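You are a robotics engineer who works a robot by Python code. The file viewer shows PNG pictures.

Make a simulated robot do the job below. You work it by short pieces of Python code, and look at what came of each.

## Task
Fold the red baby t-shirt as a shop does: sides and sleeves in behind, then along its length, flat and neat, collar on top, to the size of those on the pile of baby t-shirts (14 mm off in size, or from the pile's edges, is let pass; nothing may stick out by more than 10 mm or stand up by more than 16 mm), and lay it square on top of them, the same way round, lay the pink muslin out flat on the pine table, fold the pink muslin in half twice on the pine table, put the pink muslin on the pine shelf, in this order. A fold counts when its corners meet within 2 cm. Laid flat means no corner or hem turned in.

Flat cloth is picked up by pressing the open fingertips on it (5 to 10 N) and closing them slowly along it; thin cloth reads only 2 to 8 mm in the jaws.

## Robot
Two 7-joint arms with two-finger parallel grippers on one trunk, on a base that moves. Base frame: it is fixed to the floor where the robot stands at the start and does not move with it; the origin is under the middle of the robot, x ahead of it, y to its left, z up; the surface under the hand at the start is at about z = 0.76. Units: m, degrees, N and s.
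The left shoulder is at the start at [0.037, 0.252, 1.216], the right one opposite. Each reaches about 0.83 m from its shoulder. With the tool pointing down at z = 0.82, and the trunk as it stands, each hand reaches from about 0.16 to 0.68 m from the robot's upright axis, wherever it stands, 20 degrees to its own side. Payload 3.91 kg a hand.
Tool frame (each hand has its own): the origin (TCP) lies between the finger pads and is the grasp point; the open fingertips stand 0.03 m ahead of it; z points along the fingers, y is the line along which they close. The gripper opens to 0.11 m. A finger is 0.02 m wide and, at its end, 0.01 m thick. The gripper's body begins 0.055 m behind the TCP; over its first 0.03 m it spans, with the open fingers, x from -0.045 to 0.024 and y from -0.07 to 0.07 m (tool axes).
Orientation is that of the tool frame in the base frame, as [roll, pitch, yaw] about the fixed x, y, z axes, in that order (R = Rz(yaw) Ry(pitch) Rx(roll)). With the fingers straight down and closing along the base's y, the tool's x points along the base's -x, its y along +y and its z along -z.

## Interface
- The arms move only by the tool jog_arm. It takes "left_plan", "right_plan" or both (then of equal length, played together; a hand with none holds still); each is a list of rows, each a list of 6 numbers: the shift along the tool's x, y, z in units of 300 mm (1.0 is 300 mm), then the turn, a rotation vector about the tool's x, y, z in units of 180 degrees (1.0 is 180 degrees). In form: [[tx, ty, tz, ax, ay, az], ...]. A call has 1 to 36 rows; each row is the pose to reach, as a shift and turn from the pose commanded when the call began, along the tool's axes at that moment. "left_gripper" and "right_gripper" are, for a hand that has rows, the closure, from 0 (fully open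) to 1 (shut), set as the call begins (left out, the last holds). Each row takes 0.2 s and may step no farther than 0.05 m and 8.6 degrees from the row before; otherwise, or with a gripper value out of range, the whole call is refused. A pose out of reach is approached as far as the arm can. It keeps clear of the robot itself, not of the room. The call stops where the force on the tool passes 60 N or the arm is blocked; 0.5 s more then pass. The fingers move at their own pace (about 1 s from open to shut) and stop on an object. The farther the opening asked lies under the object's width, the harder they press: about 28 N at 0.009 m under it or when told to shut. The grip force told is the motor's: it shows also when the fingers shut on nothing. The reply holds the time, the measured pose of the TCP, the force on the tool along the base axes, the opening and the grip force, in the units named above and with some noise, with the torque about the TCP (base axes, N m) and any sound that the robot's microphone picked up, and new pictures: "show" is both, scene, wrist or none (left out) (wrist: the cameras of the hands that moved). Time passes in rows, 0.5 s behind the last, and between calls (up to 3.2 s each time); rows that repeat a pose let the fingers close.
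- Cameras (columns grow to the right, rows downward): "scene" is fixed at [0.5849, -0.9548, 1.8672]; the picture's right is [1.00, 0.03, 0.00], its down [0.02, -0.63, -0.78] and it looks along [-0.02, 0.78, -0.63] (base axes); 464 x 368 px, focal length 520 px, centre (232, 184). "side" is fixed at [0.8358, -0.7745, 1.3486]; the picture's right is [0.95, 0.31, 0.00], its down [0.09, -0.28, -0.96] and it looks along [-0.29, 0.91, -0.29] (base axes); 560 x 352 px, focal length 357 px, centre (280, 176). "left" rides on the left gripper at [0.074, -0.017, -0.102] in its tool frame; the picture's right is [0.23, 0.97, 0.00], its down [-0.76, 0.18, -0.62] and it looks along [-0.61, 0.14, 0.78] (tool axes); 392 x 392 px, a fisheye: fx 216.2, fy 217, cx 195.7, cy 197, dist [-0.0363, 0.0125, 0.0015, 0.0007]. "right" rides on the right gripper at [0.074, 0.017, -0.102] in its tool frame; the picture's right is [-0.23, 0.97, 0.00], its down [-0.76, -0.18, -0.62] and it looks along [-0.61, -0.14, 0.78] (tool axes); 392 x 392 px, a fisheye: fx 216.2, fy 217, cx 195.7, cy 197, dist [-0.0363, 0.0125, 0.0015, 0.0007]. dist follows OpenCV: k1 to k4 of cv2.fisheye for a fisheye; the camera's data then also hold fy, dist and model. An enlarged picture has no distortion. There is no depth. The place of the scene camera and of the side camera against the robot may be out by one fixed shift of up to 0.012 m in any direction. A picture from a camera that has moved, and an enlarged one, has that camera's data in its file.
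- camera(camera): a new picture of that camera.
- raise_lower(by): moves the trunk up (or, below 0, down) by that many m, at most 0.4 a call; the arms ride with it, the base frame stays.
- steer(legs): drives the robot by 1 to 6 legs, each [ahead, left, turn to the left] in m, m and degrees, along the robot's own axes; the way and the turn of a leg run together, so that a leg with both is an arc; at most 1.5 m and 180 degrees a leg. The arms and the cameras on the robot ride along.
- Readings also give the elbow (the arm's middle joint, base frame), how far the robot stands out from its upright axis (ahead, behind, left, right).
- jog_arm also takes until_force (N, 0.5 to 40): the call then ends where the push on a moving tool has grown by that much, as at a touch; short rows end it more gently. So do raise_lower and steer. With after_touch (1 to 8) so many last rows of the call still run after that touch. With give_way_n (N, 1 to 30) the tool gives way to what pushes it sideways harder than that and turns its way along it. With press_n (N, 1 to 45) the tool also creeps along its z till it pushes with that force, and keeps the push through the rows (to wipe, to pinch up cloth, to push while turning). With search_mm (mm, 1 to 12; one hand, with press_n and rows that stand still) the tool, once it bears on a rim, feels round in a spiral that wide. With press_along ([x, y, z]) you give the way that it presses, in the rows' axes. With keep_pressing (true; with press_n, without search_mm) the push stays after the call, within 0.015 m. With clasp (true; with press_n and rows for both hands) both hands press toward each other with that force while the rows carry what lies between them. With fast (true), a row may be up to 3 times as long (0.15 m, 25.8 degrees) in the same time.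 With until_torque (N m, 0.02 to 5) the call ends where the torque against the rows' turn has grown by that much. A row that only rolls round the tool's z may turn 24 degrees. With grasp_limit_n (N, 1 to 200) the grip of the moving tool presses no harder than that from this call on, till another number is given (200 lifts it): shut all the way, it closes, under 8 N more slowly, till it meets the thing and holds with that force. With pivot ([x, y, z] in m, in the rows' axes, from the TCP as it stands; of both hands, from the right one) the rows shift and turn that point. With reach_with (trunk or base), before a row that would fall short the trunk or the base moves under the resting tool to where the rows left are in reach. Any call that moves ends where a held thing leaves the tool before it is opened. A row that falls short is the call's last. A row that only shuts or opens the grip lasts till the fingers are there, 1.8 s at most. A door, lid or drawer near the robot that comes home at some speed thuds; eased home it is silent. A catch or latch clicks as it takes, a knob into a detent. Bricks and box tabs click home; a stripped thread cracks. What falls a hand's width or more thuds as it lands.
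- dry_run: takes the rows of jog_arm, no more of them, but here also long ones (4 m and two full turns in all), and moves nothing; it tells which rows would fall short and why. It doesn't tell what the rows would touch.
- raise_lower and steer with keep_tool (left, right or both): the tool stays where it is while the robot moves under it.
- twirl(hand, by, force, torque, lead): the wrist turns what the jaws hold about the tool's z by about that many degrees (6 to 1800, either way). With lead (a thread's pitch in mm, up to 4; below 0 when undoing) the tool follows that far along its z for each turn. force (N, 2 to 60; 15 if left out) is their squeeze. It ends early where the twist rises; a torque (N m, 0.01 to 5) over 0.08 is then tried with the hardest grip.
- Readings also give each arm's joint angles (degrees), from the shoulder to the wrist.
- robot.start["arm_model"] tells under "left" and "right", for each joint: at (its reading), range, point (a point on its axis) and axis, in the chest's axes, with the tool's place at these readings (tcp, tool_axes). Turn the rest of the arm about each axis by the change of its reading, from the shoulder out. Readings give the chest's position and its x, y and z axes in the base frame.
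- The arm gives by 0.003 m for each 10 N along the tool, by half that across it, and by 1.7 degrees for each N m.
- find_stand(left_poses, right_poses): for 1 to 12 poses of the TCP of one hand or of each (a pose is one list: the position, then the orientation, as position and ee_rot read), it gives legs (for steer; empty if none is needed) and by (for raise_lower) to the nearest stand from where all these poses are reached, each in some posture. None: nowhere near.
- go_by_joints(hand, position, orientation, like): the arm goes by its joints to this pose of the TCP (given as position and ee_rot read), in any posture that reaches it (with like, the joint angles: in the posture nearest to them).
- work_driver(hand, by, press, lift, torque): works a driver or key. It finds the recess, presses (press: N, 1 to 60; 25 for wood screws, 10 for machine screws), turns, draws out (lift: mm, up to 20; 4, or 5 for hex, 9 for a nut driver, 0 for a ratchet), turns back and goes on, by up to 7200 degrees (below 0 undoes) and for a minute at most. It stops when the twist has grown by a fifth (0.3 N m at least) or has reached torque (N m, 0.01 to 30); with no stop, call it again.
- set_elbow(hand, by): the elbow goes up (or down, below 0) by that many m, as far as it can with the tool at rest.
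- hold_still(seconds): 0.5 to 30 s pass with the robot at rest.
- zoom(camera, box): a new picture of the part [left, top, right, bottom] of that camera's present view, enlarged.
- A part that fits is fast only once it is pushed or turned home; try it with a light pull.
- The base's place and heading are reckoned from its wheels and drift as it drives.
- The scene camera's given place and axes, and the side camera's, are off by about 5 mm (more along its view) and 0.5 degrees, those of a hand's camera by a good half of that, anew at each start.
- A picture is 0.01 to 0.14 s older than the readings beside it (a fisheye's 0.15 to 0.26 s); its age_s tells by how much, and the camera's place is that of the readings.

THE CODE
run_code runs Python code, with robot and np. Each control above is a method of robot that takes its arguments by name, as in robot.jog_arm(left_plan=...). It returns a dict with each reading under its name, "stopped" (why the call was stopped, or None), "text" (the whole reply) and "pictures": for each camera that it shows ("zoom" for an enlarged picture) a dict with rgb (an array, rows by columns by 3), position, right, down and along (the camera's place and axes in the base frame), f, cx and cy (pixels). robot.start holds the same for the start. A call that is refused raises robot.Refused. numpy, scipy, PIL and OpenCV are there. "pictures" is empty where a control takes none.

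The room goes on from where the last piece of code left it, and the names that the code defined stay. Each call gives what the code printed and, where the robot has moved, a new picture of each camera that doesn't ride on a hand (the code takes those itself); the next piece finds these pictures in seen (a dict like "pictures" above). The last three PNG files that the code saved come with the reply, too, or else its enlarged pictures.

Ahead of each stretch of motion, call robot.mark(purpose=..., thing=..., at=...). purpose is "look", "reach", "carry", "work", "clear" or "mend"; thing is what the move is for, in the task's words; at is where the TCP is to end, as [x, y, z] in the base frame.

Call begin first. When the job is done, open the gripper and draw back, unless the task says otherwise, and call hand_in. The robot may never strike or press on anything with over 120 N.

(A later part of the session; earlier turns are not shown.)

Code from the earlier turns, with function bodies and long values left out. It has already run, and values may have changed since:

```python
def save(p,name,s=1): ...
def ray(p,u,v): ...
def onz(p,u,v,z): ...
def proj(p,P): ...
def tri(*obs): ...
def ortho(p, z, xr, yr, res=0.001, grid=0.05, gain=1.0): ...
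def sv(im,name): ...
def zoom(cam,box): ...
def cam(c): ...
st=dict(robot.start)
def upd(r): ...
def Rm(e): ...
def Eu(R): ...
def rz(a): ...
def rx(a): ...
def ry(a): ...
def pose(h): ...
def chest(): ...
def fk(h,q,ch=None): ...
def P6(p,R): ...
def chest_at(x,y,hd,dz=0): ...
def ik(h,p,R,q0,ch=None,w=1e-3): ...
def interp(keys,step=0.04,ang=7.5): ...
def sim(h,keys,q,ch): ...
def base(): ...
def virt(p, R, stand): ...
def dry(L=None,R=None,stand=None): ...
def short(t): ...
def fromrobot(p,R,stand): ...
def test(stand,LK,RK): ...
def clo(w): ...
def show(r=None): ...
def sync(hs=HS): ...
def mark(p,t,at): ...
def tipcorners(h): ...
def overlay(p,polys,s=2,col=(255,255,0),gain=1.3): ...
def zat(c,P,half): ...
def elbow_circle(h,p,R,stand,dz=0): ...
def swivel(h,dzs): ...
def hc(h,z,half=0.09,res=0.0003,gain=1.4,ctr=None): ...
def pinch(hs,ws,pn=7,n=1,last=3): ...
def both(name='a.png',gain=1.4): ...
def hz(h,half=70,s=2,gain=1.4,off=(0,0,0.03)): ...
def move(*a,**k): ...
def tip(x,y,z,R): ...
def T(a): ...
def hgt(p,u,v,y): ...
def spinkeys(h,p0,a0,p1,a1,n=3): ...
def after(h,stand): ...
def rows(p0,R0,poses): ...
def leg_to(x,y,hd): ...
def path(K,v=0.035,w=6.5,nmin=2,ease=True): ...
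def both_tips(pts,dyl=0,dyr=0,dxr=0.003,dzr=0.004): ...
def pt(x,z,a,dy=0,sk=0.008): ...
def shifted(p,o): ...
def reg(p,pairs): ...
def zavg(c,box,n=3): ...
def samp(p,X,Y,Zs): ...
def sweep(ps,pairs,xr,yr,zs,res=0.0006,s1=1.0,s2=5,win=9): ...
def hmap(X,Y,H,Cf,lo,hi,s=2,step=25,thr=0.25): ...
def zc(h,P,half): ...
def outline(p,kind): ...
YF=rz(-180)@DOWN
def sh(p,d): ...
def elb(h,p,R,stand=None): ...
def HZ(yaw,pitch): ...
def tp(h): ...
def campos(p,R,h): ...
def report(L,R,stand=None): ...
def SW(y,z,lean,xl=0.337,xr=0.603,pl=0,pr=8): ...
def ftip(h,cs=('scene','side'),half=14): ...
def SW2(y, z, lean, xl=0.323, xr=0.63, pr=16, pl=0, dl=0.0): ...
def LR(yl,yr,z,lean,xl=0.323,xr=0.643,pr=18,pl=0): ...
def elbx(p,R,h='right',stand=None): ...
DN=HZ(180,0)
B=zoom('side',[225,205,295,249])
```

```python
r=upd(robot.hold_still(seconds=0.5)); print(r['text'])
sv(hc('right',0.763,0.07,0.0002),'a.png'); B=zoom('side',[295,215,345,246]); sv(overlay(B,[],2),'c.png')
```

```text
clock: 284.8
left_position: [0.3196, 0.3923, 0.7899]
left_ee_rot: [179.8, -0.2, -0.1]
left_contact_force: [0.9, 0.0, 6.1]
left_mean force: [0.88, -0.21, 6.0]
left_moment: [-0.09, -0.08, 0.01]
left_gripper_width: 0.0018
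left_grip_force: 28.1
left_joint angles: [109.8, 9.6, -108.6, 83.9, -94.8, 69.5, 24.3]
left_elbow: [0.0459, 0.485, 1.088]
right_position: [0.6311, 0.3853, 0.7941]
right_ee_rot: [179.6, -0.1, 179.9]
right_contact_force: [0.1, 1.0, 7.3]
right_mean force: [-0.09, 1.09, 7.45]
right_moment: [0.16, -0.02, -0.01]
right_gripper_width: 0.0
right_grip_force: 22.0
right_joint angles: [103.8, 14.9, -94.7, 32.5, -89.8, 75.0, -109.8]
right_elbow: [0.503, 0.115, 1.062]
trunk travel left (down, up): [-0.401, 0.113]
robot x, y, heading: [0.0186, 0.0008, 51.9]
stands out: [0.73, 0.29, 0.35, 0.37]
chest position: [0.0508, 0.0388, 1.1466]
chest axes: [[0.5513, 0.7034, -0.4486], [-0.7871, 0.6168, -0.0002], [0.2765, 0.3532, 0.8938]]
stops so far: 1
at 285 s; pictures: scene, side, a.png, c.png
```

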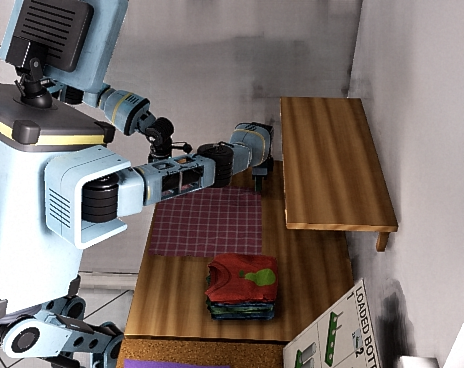

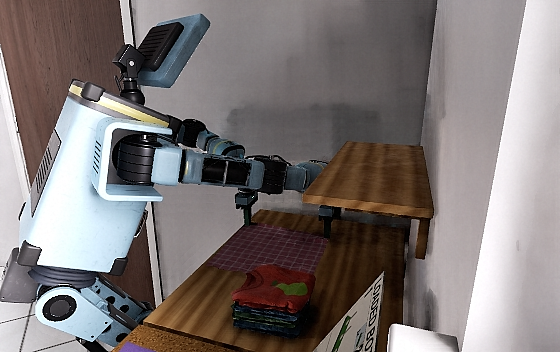

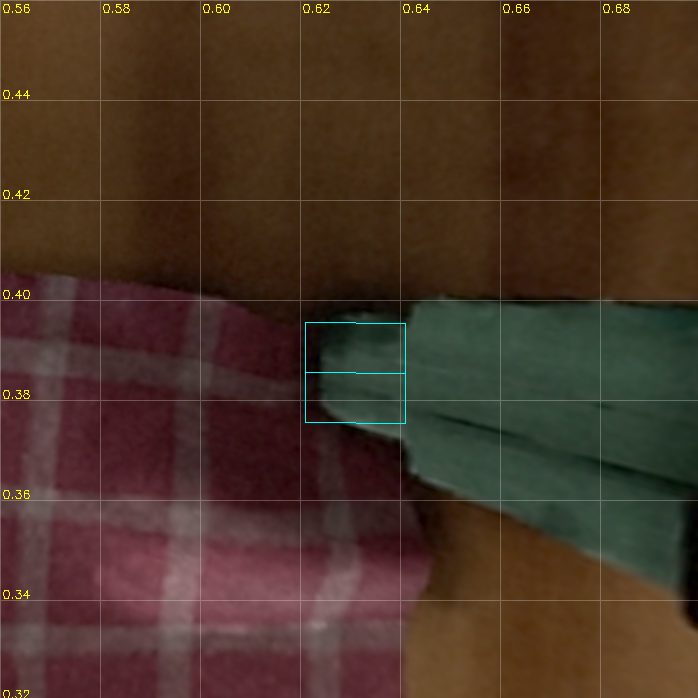

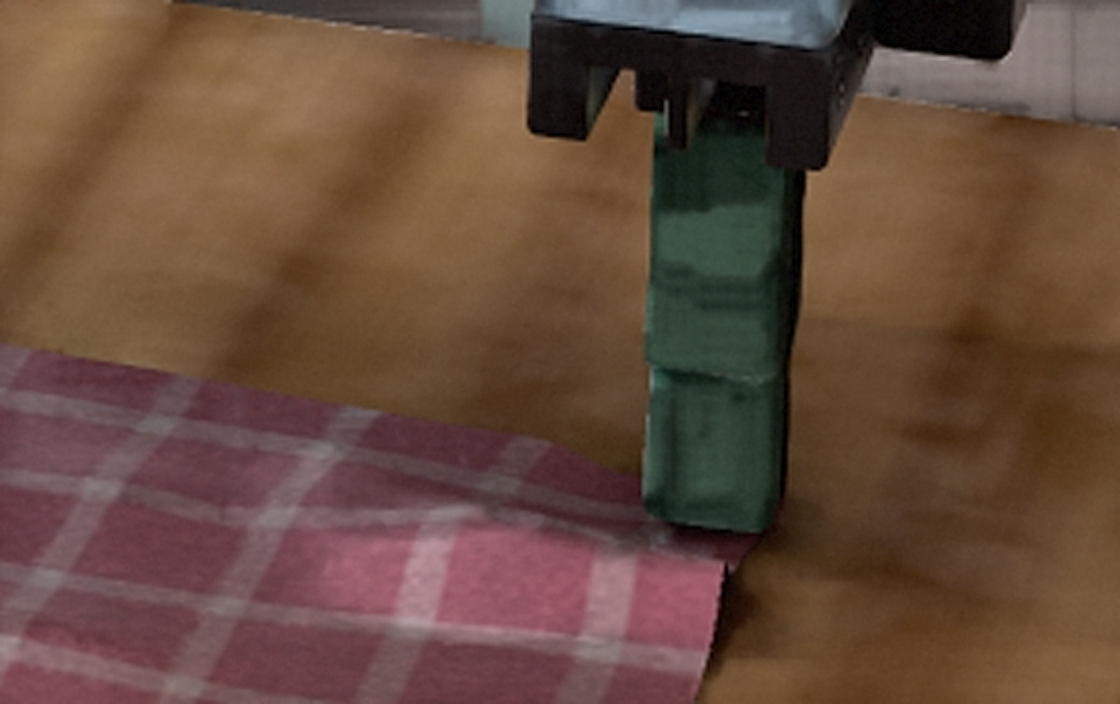

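```python
DT=rx(1.2)@DN
mark('mend','pink muslin (far left corner)',(0.631,0.383,0.794))
r=move(R=[tip(0.631,0.385,0.782,DT)],v=0.015,quiet=True)
r=move(R=[tip(0.631,0.381,0.782,DT)],nmin=2,gr=0.030,quiet=True,ease=False)
print(st['right_moment'],st['right_contact_force'])
sv(hc('right',0.763,0.06,0.0002),'a.png')
```

```text
[0.07, -0.04, -0.01] [-0.4, -0.6, 0.3]
at 287 s; pictures: scene, side, a.png
```

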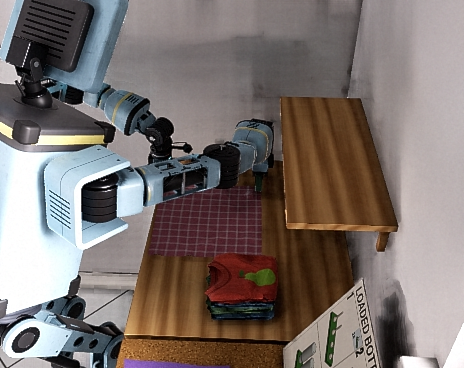

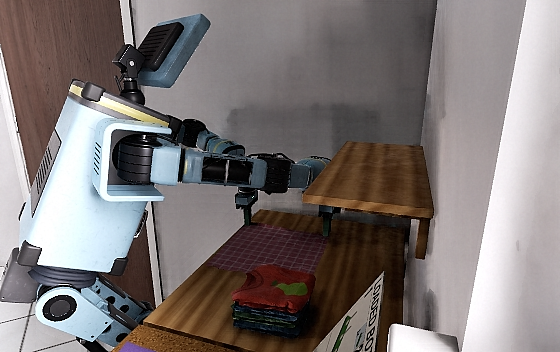

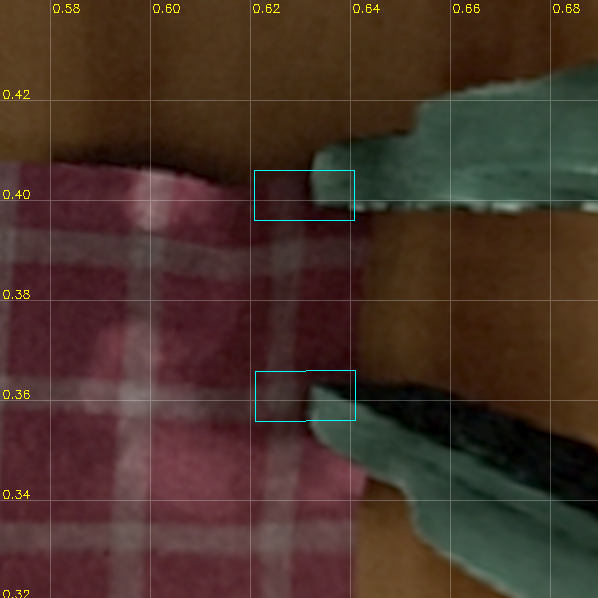

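```python
r=move(R=[tip(0.631,0.3805,0.770,DT)],v=0.012,quiet=True)
r=move(R=[tip(0.631,0.3805,0.765,DT)],v=0.006,hold=4,press_n=8,ease=False,quiet=True)
def cop(h,b,f0):
    M=np.array(st[h+'_moment'])-b; F=np.array(st.get(h+'_mean force',st[h+'_contact_force']))-f0
    return ((-M[1]-0.03*F[0])/F[2]).round(4),((M[0]-0.03*F[1])/F[2]).round(4),F.round(1),M.round(2)
print(pose('right')[0],st['right_ee_rot'],cop('right',np.array([0.07,-0.04,-0.01]),np.array([-0.4,-0.6,0.3])))
sv(hz('right',45),'a.png')
```

```text
[0.6314 0.3795 0.794 ] [178.8, -0.1, 179.7] (np.float64(-0.0004), np.float64(-0.0132), array([-0.2, -1.9,  9.3]), array([-0.18,  0.01,  0.  ]))
at 289 s; pictures: scene, side, a.png
```

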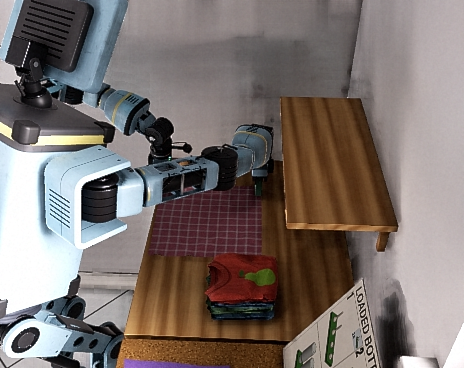

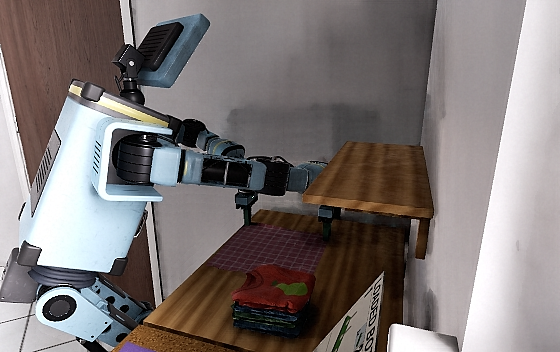

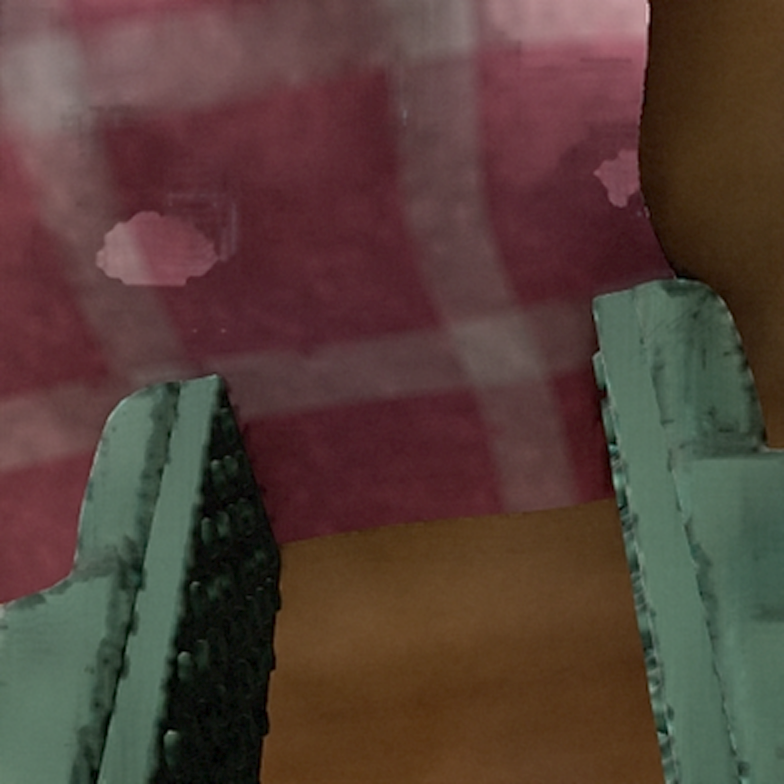

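```python
P,Rr=pose('right'); t=tp('right')
r=move(R=[tip(t[0],t[1],t[2],rx(-0.45)@Rr)],hold=1,press_n=8,ease=False,quiet=True)
bR=np.array([0.07,-0.04,-0.01]); fR=np.array([-0.4,-0.6,0.3])
print(st['right_ee_rot'],cop('right',bR,fR))
pinch(['right'],[0.022],last=1); print(cop('right',bR,fR))
sv(hz('right',45),'a.png')
```

```text
[179.2, 0.0, 179.6] (np.float64(-0.0015), np.float64(-0.0045), array([-0.2, -1.9,  9.3]), array([-0.1 ,  0.02,  0.01]))
0.022 [(0.7941, [0.3, -0.9, 5.6], 0.0203, 0.1)] 291.0 None
(np.float64(0.0006), np.float64(0.0009), array([-0.2, -1.9,  9.3]), array([-0.05,  0.  ,  0.01]))
at 291 s; pictures: scene, side, a.png
```

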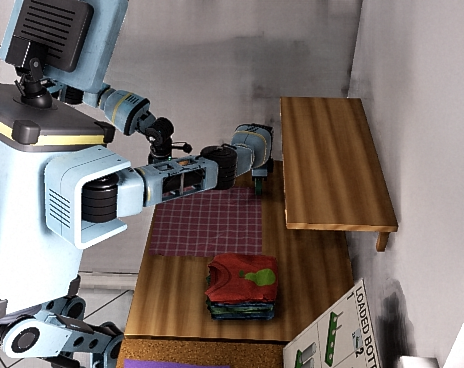

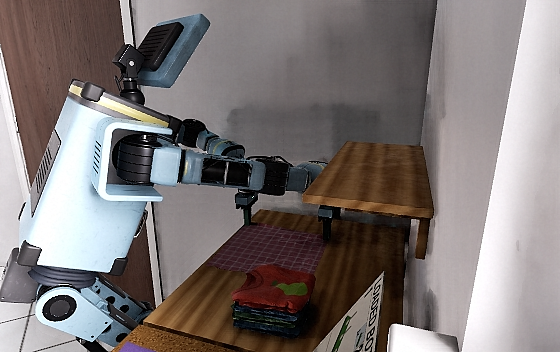

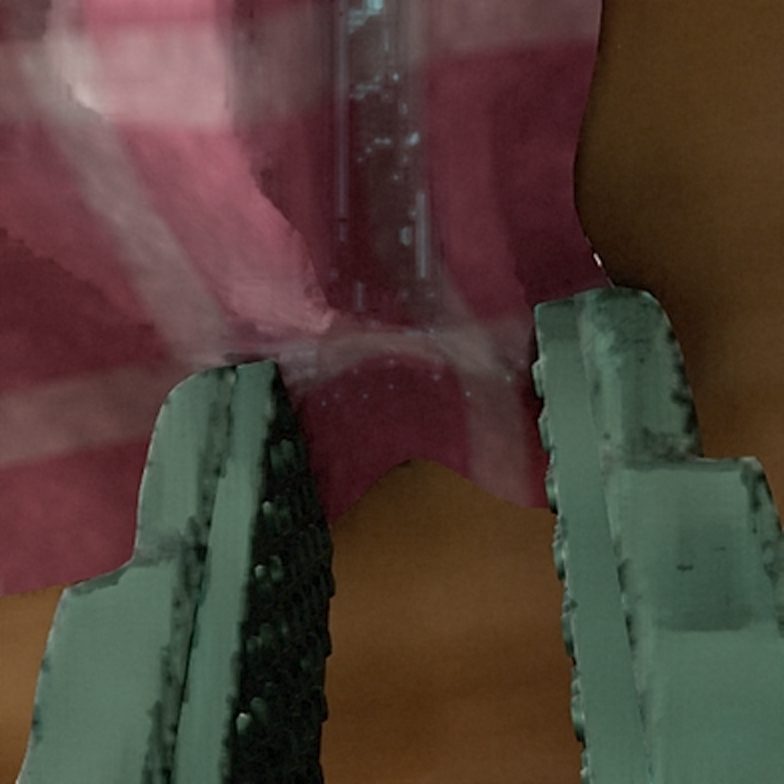

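```python
pinch(['right'],[0.0],last=1)
if st['right_gripper_width']>0.001 and st['left_gripper_width']>0.001:
    yf=0.236
    def FO(u,h,lean=0,pr=0,dx=0):
        return tip(0.319+dx,yf+u*0.152,0.760+h*0.152,rx(lean)@YF),tip(0.631+dx,yf+0.003+u*0.138,0.764+h*0.138,rx(lean)@HZ(180,-pr))
    seq=[FO(0.96,0.16,1,1),FO(0.66,0.56,4,4),FO(0.0,0.84,6,7),FO(-0.58,0.56,3,5),FO(-0.86,0.24,0,2)]
    report([s[0] for s in seq],[s[1] for s in seq]); print([elbx(*s[1]) for s in seq])
    mark('work','pink muslin (first fold)',FO(-0.97,0.06)[1][0])
    r=move(L=[s[0] for s in seq],R=[s[1] for s in seq],v=0.025)
    sv(np.hstack([hc('left',0.760,0.08,0.0002),hc('right',0.763,0.08,0.0002)]),'a.png')
    B=zoom('side',[185,200,350,304]); sv(overlay(B,[],2),'c.png')
```

```text
0.0 [(0.7941, [0.0, -1.4, 7.5], 0.0014, 27.8)] 292.0 None
tips 0.312 cams 0.140 wrists 0.308 L (0.504, 0.486) R 0.611 camL [0.4  0.4  0.92] camR [0.54 0.39 0.92] wR [0.63 0.37 1.01]
tips 0.312 cams 0.133 wrists 0.297 L (0.475, 0.479) R 0.554 camL [0.4  0.34 0.98] camR [0.54 0.34 0.97] wR [0.62 0.31 1.06]
tips 0.312 cams 0.127 wrists 0.285 L (0.457, 0.437) R 0.471 camL [0.4  0.24 1.03] camR [0.53 0.24 1.01] wR [0.6  0.22 1.1 ]
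tips 0.312 cams 0.131 wrists 0.293 L (0.467, 0.388) R 0.439 camL [0.4  0.16 0.98] camR [0.53 0.17 0.97] wR [0.61 0.15 1.06]
tips 0.312 cams 0.138 wrists 0.305 L (0.483, 0.36) R 0.443 camL [0.4  0.12 0.93] camR [0.54 0.14 0.93] wR [0.62 0.12 1.02]
every row is in reach
[array([0.53 , 0.081, 1.069]), array([0.571, 0.011, 1.097]), array([ 0.593, -0.092,  1.116]), array([ 0.587, -0.158,  1.096]), array([ 0.578, -0.18 ,  1.072])]
left [0.3194, 0.1045, 0.8214] [-179.6, 0.4, 0.3] F [0.0, -0.1, 0.3] w 0.0018 g 27.8 elb [0.1449, 0.356, 1.0339] q [97.9, -17.9, -99.4, 92.8, -107.9, 88.1, 60.9]
right [0.6296, 0.1199, 0.8233] [179.8, 1.9, 179.7] F [-0.5, -0.4, 0.3] w 0.0014 g 28.0 elb [0.5869, -0.171, 1.1098] q [108.3, 68.6, -101.1, 103.8, -99.7, 72.2, -90.5]
t 296.3 base [0.0186, 0.0008, 51.9] chest [0.0514, 0.0393, 1.1465] out [0.52, 0.29, 0.32, 0.62] stopped None
left joints allow a turn about the tool's z of: [30.0, -120.0]
right joints allow a turn about the tool's z of: [260.0, -80.0]
stops so far: 1
at 296 s; pictures: scene, side, a.png, c.png
```

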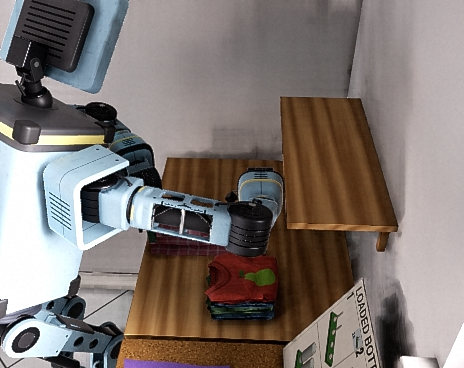

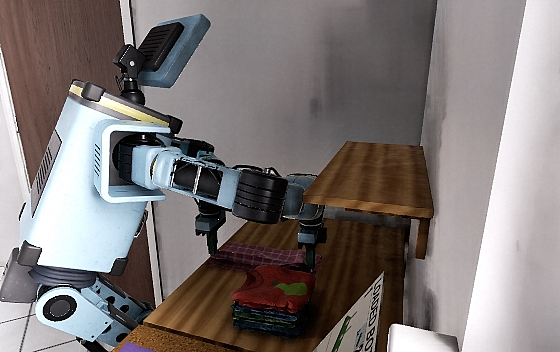

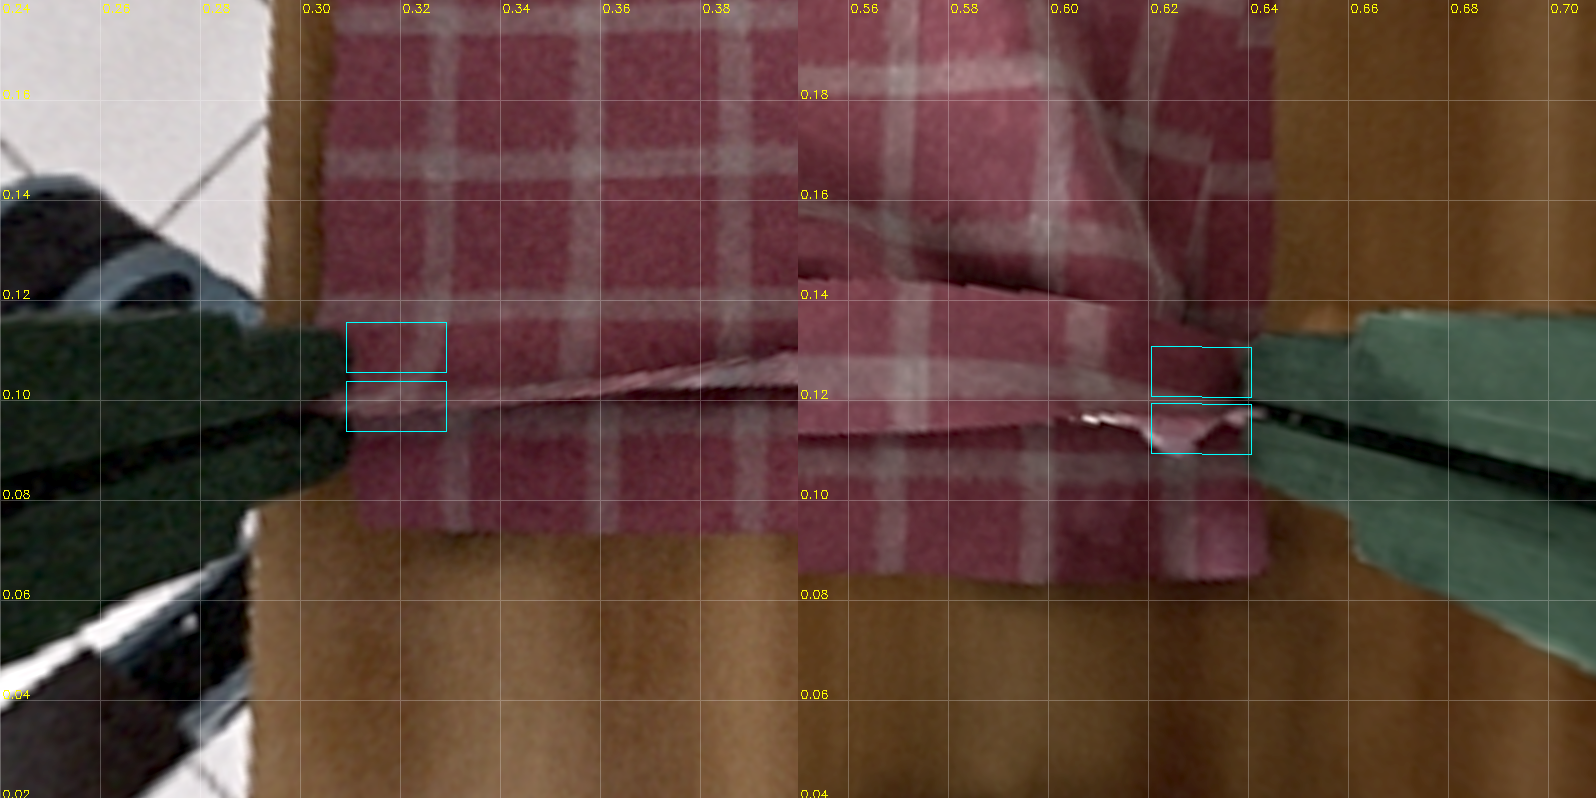

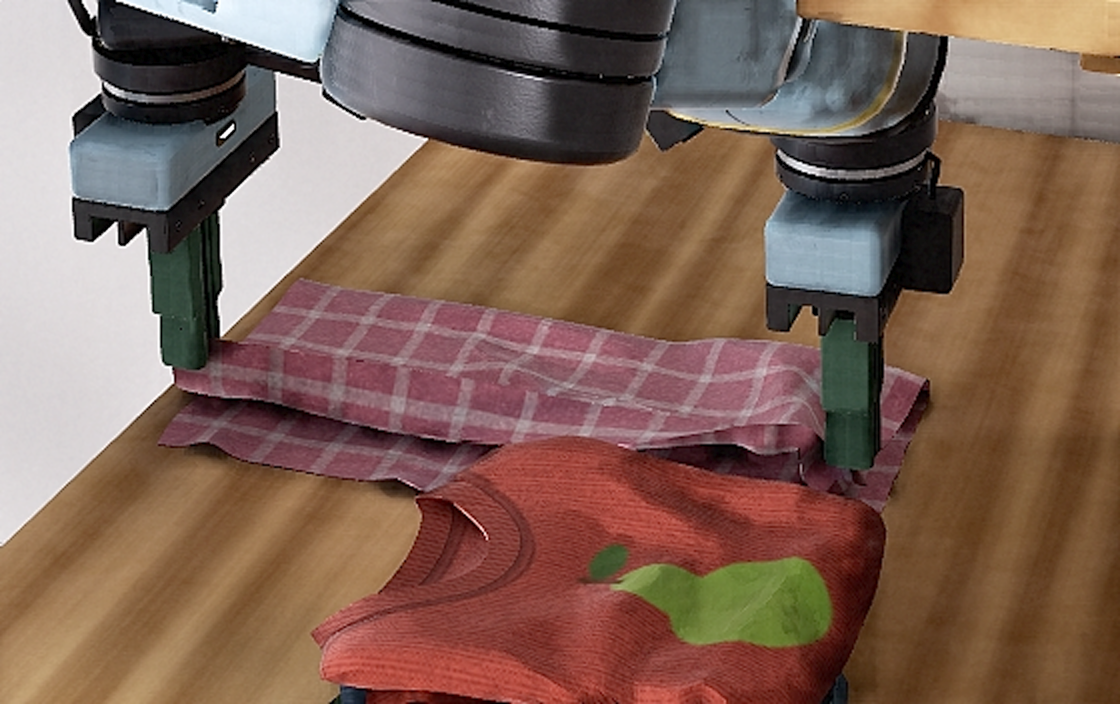

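```python
sv(np.hstack([overlay(cam('left'),[],2,gain=1.5),overlay(cam('right'),[],2,gain=1.5)]),'a.png')
sv(hz('right',55,2.4,gain=1.6),'b.png')
B=zavg('side',[280,238,335,273],4); sv(overlay(B,[],2,gain=1.5),'c.png')
```

```text
at 296 s; pictures: a.png, b.png, c.png
```

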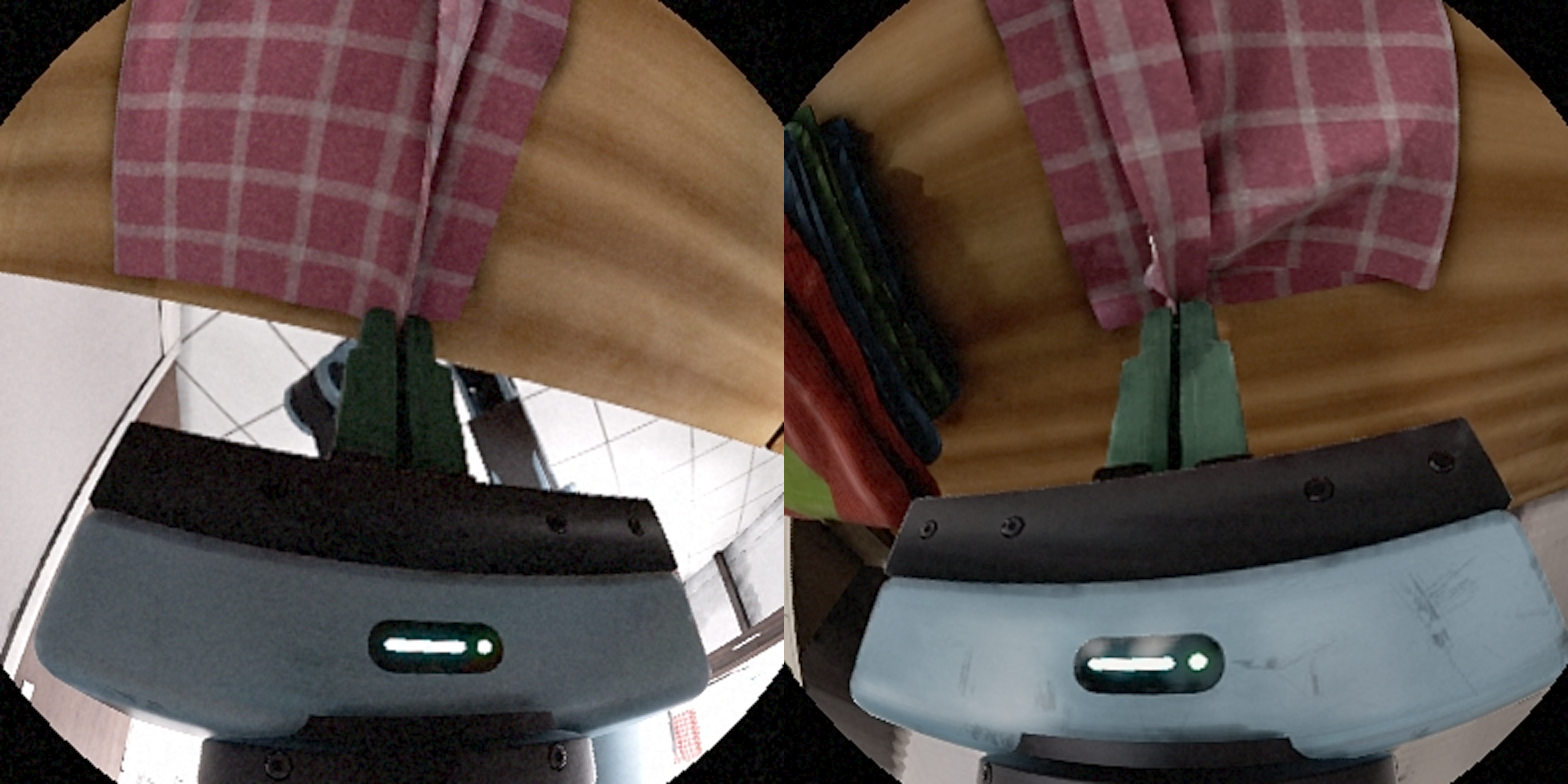

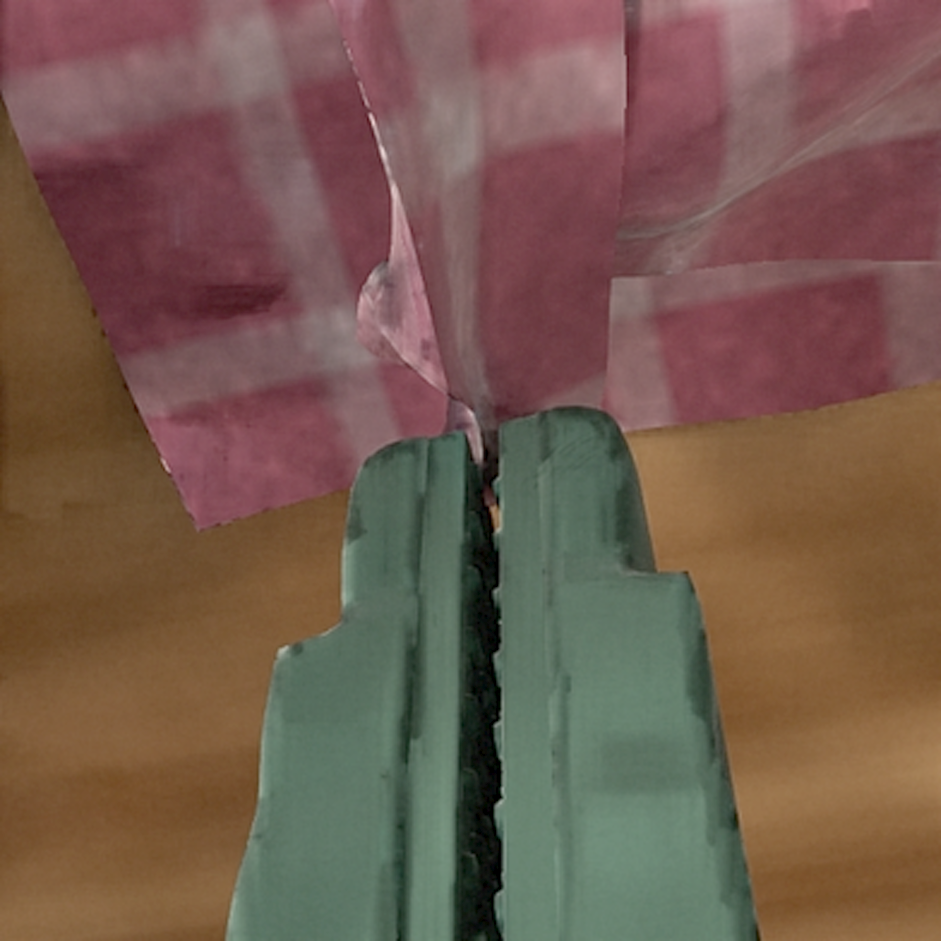

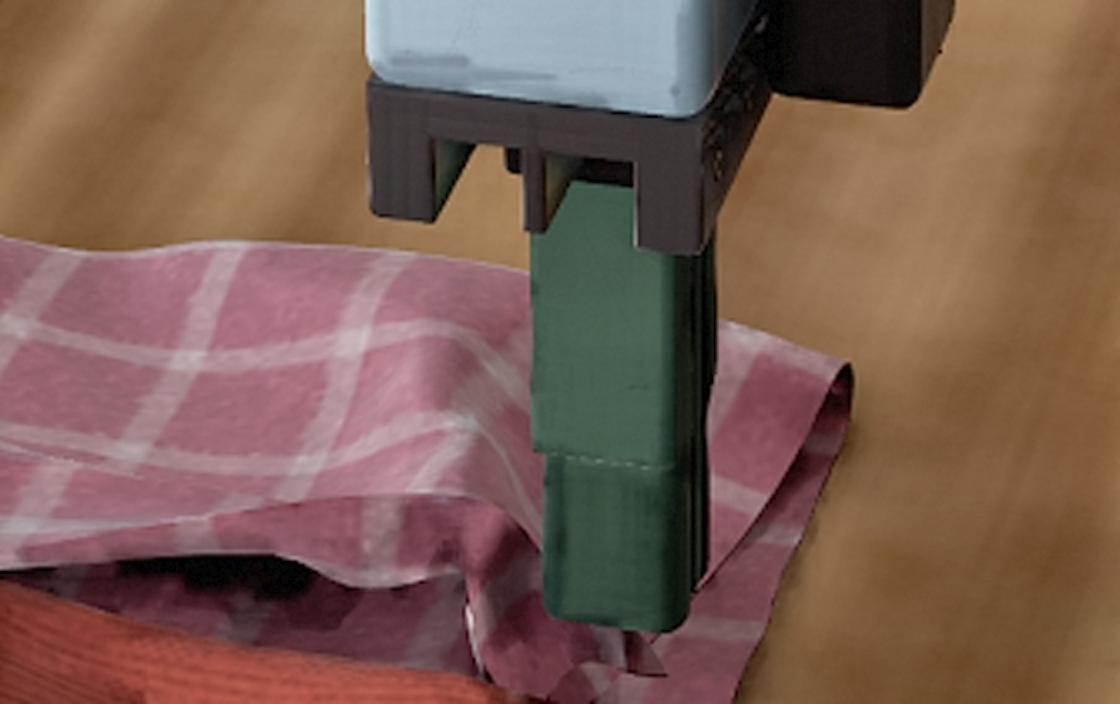

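```python
r=move(L=[tip(0.3215,0.092,0.772,YF)],R=[tip(0.633,0.111,0.781,DN)],v=0.012,quiet=True)
r=move(L=[tip(0.3215,0.090,0.775,YF)],R=[tip(0.633,0.111,0.787,DN)],nmin=4,gl=0.035,gr=0.045,ease=False)
sv(np.hstack([hc('left',0.762,0.08,0.0002),hc('right',0.765,0.08,0.0002)]),'a.png')
B=zoom('side',[185,200,350,304]); sv(overlay(B,[],2),'c.png'); sv(np.hstack([hz('left',60),hz('right',60)]),'b.png')
```

```text
left [0.3217, 0.0902, 0.8048] [179.9, -0.1, -0.1] F [-0.2, 0.0, 0.1] w 0.0347 g 0.1 elb [0.1319, 0.3339, 0.9821] q [86.7, -18.4, -95.0, 90.5, -118.4, 94.9, 57.0]
right [0.6334, 0.111, 0.8165] [-179.8, -0.3, -179.9] F [-0.5, -0.8, 0.3] w 0.0455 g 0.1 elb [0.5851, -0.176, 1.109] q [107.4, 69.3, -101.1, 101.9, -97.3, 71.5, -94.1]
t 298.9 base [0.0186, 0.0008, 51.9] chest [0.0515, 0.0393, 1.1468] out [0.52, 0.29, 0.32, 0.62] stopped None
left joints allow a turn about the tool's z of: [10.0, -50.0]
right joints allow a turn about the tool's z of: [260.0, -70.0]
stops so far: 1
at 299 s; pictures: scene, side, a.png, c.png, b.png
```

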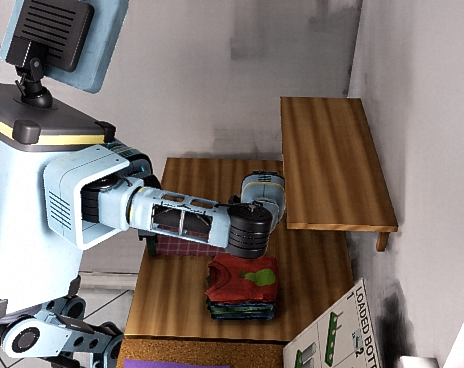

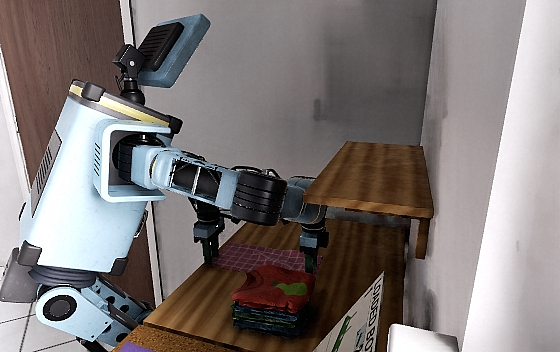

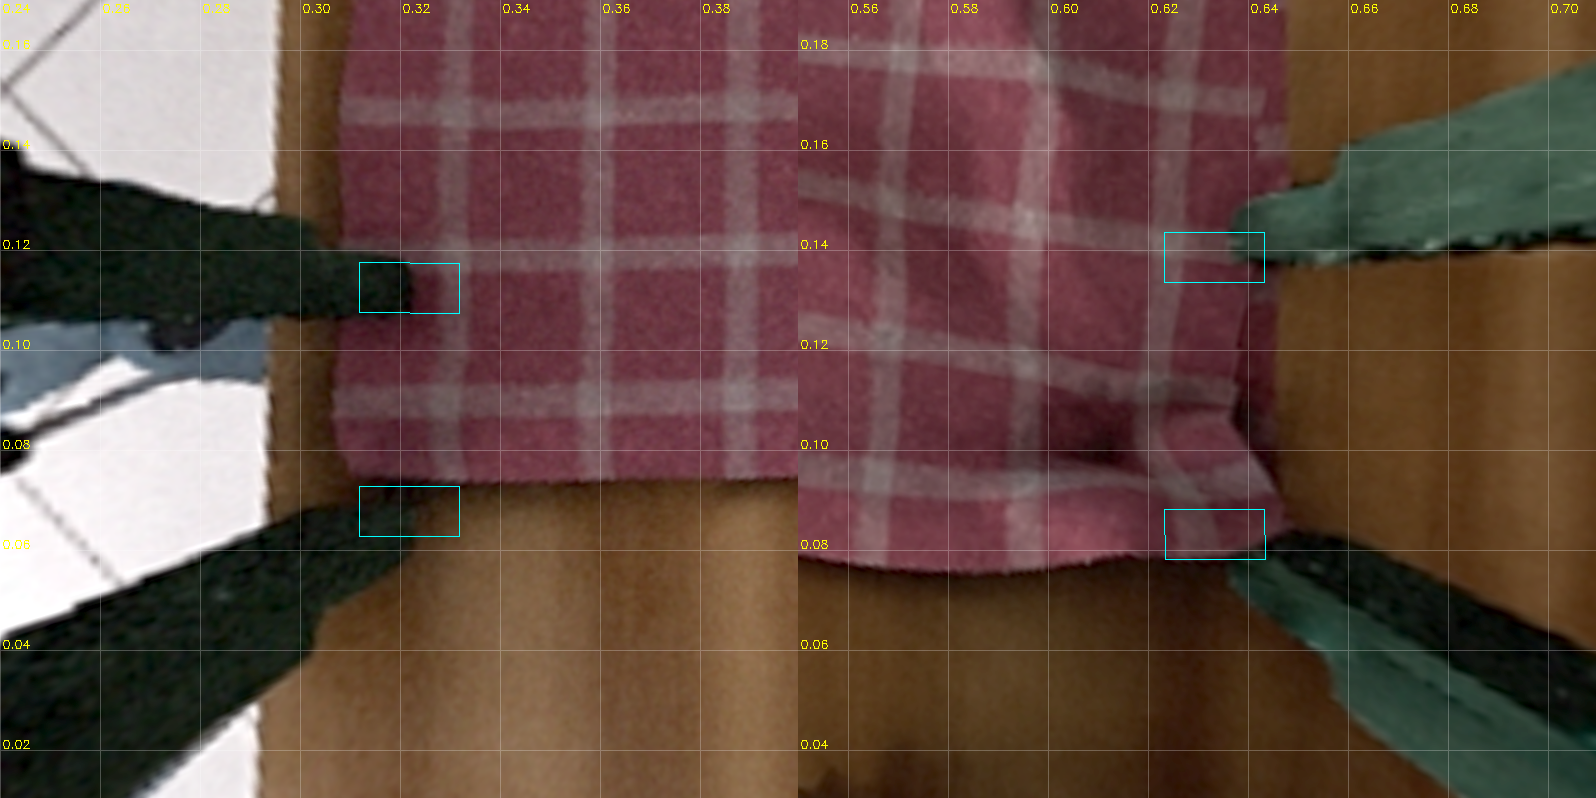

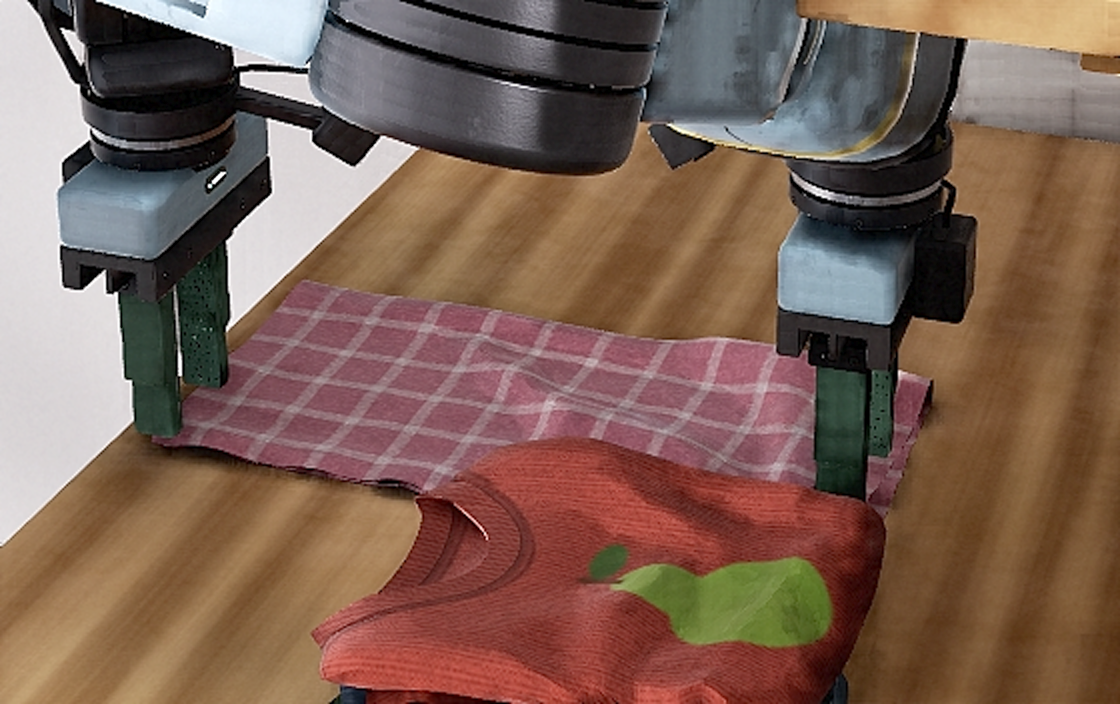

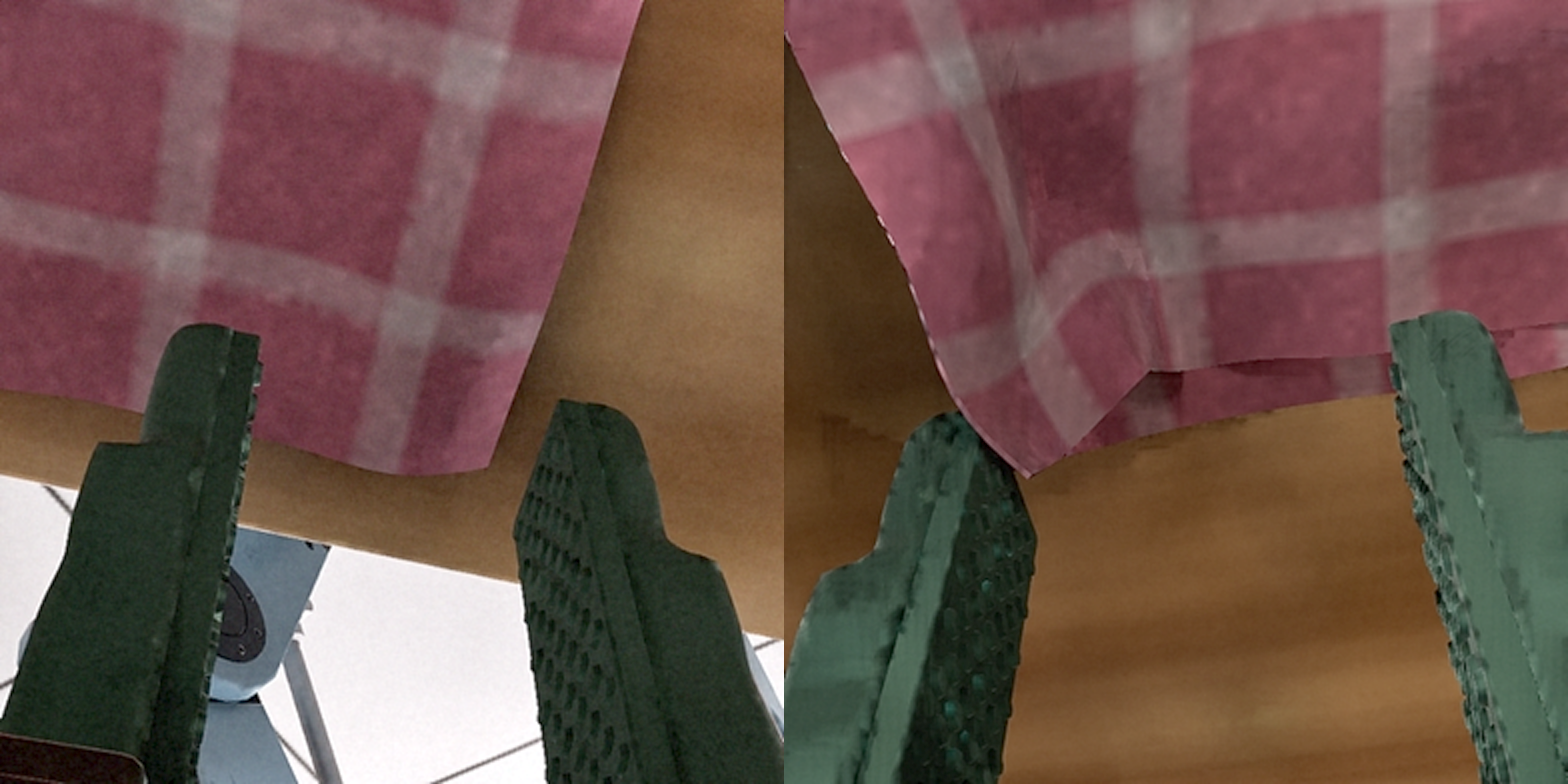

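```python
def RL(a): return rx(a)@DN
mark('work','pink muslin (press the folded corner flat)',(0.631,0.078,0.80))
Rp=[tip(0.632,0.102,0.778,RL(-10)),tip(0.632,0.088,0.7745,RL(-16)),tip(0.632,0.069,0.7745,RL(-18))]
Lp=[tip(0.323,0.095,0.80,YF),tip(0.328,0.13,0.825,HZ(8,0)),tip(0.332,0.165,0.835,HZ(18,0))]
report(Lp,Rp); print([elbx(*p) for p in Rp])
r=move(L=Lp,R=Rp,v=0.012,w=4,gr=0.034,quiet=True)
r=move(R=[tip(0.632,0.069,0.772,RL(-18))],v=0.006,hold=4,press_n=6,ease=False)
mark('clear','pink muslin',(0.60,0.11,0.87))
r=move(R=[tip(0.632,0.074,0.80,RL(-16)),tip(0.60,0.11,0.835,rx(-4)@HZ(165,0))],v=0.025)
sv(np.hstack([hc('left',0.762,0.11,0.0003),hc('right',0.765,0.11,0.0003)]),'a.png')
B=zoom('side',[185,200,350,304]); sv(overlay(B,[],2),'c.png'); sv(overlay(zc('right',(0.63,0.10,0.77),50),[],2,gain=1.6),'b.png')
```

```text
tips 0.310 cams 0.145 wrists 0.313 L (0.487, 0.352) R 0.466 camL [0.41 0.11 0.94] camR [0.55 0.14 0.91] wR [0.63 0.14 0.99]
tips 0.311 cams 0.151 wrists 0.310 L (0.48, 0.378) R 0.473 camL [0.41 0.16 0.96] camR [0.55 0.14 0.9 ] wR [0.63 0.15 0.99]
tips 0.321 cams 0.176 wrists 0.310 L (0.477, 0.4) R 0.468 camL [0.41 0.21 0.97] camR [0.55 0.13 0.9 ] wR [0.63 0.14 0.98]
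every row is in reach
[array([ 0.581, -0.157,  1.061]), array([ 0.582, -0.148,  1.056]), array([ 0.579, -0.159,  1.055])]
left [0.3316, 0.1653, 0.8648] [179.8, -0.1, 17.8] F [-0.2, 0.0, 0.3] w 0.0347 g 0.1 elb [0.1202, 0.3879, 1.0179] q [94.7, -10.7, -86.8, 95.2, -111.2, 98.6, 69.4]
right [0.632, 0.0781, 0.8001] [-162.3, -0.2, -180.0] F [-0.4, -0.8, 5.4] w 0.0339 g 0.1 elb [0.59, -0.146, 1.101] q [107.0, 63.9, -104.3, 97.3, -98.3, 85.4, -92.5]
t 303.3 base [0.0186, 0.0008, 51.9] chest [0.0513, 0.0391, 1.1463] out [0.54, 0.29, 0.32, 0.61] stopped None
right joints allow a turn about the tool's z of: [260.0, -80.0]
stops so far: 1
left [0.3319, 0.1655, 0.8648] [179.8, -0.1, 17.8] F [-0.3, 0.2, 0.1] w 0.0347 g 0.2 elb [0.1202, 0.3879, 1.0179] q [94.7, -10.7, -86.8, 95.2, -111.2, 98.7, 69.4]
right [0.6005, 0.1122, 0.8622] [-175.8, 1.0, 164.7] F [0.0, -0.6, 0.3] w 0.0343 g 0.0 elb [0.5862, -0.1751, 1.117] q [110.4, 69.5, -97.3, 109.6, -96.4, 82.6, -71.8]
t 305.1 base [0.0186, 0.0008, 51.9] chest [0.0516, 0.0393, 1.1463] out [0.51, 0.29, 0.32, 0.62] stopped None
right joints allow a turn about the tool's z of: [240.0, -100.0]
stops so far: 1
at 305 s; pictures: scene, side, a.png, c.png, b.png
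```

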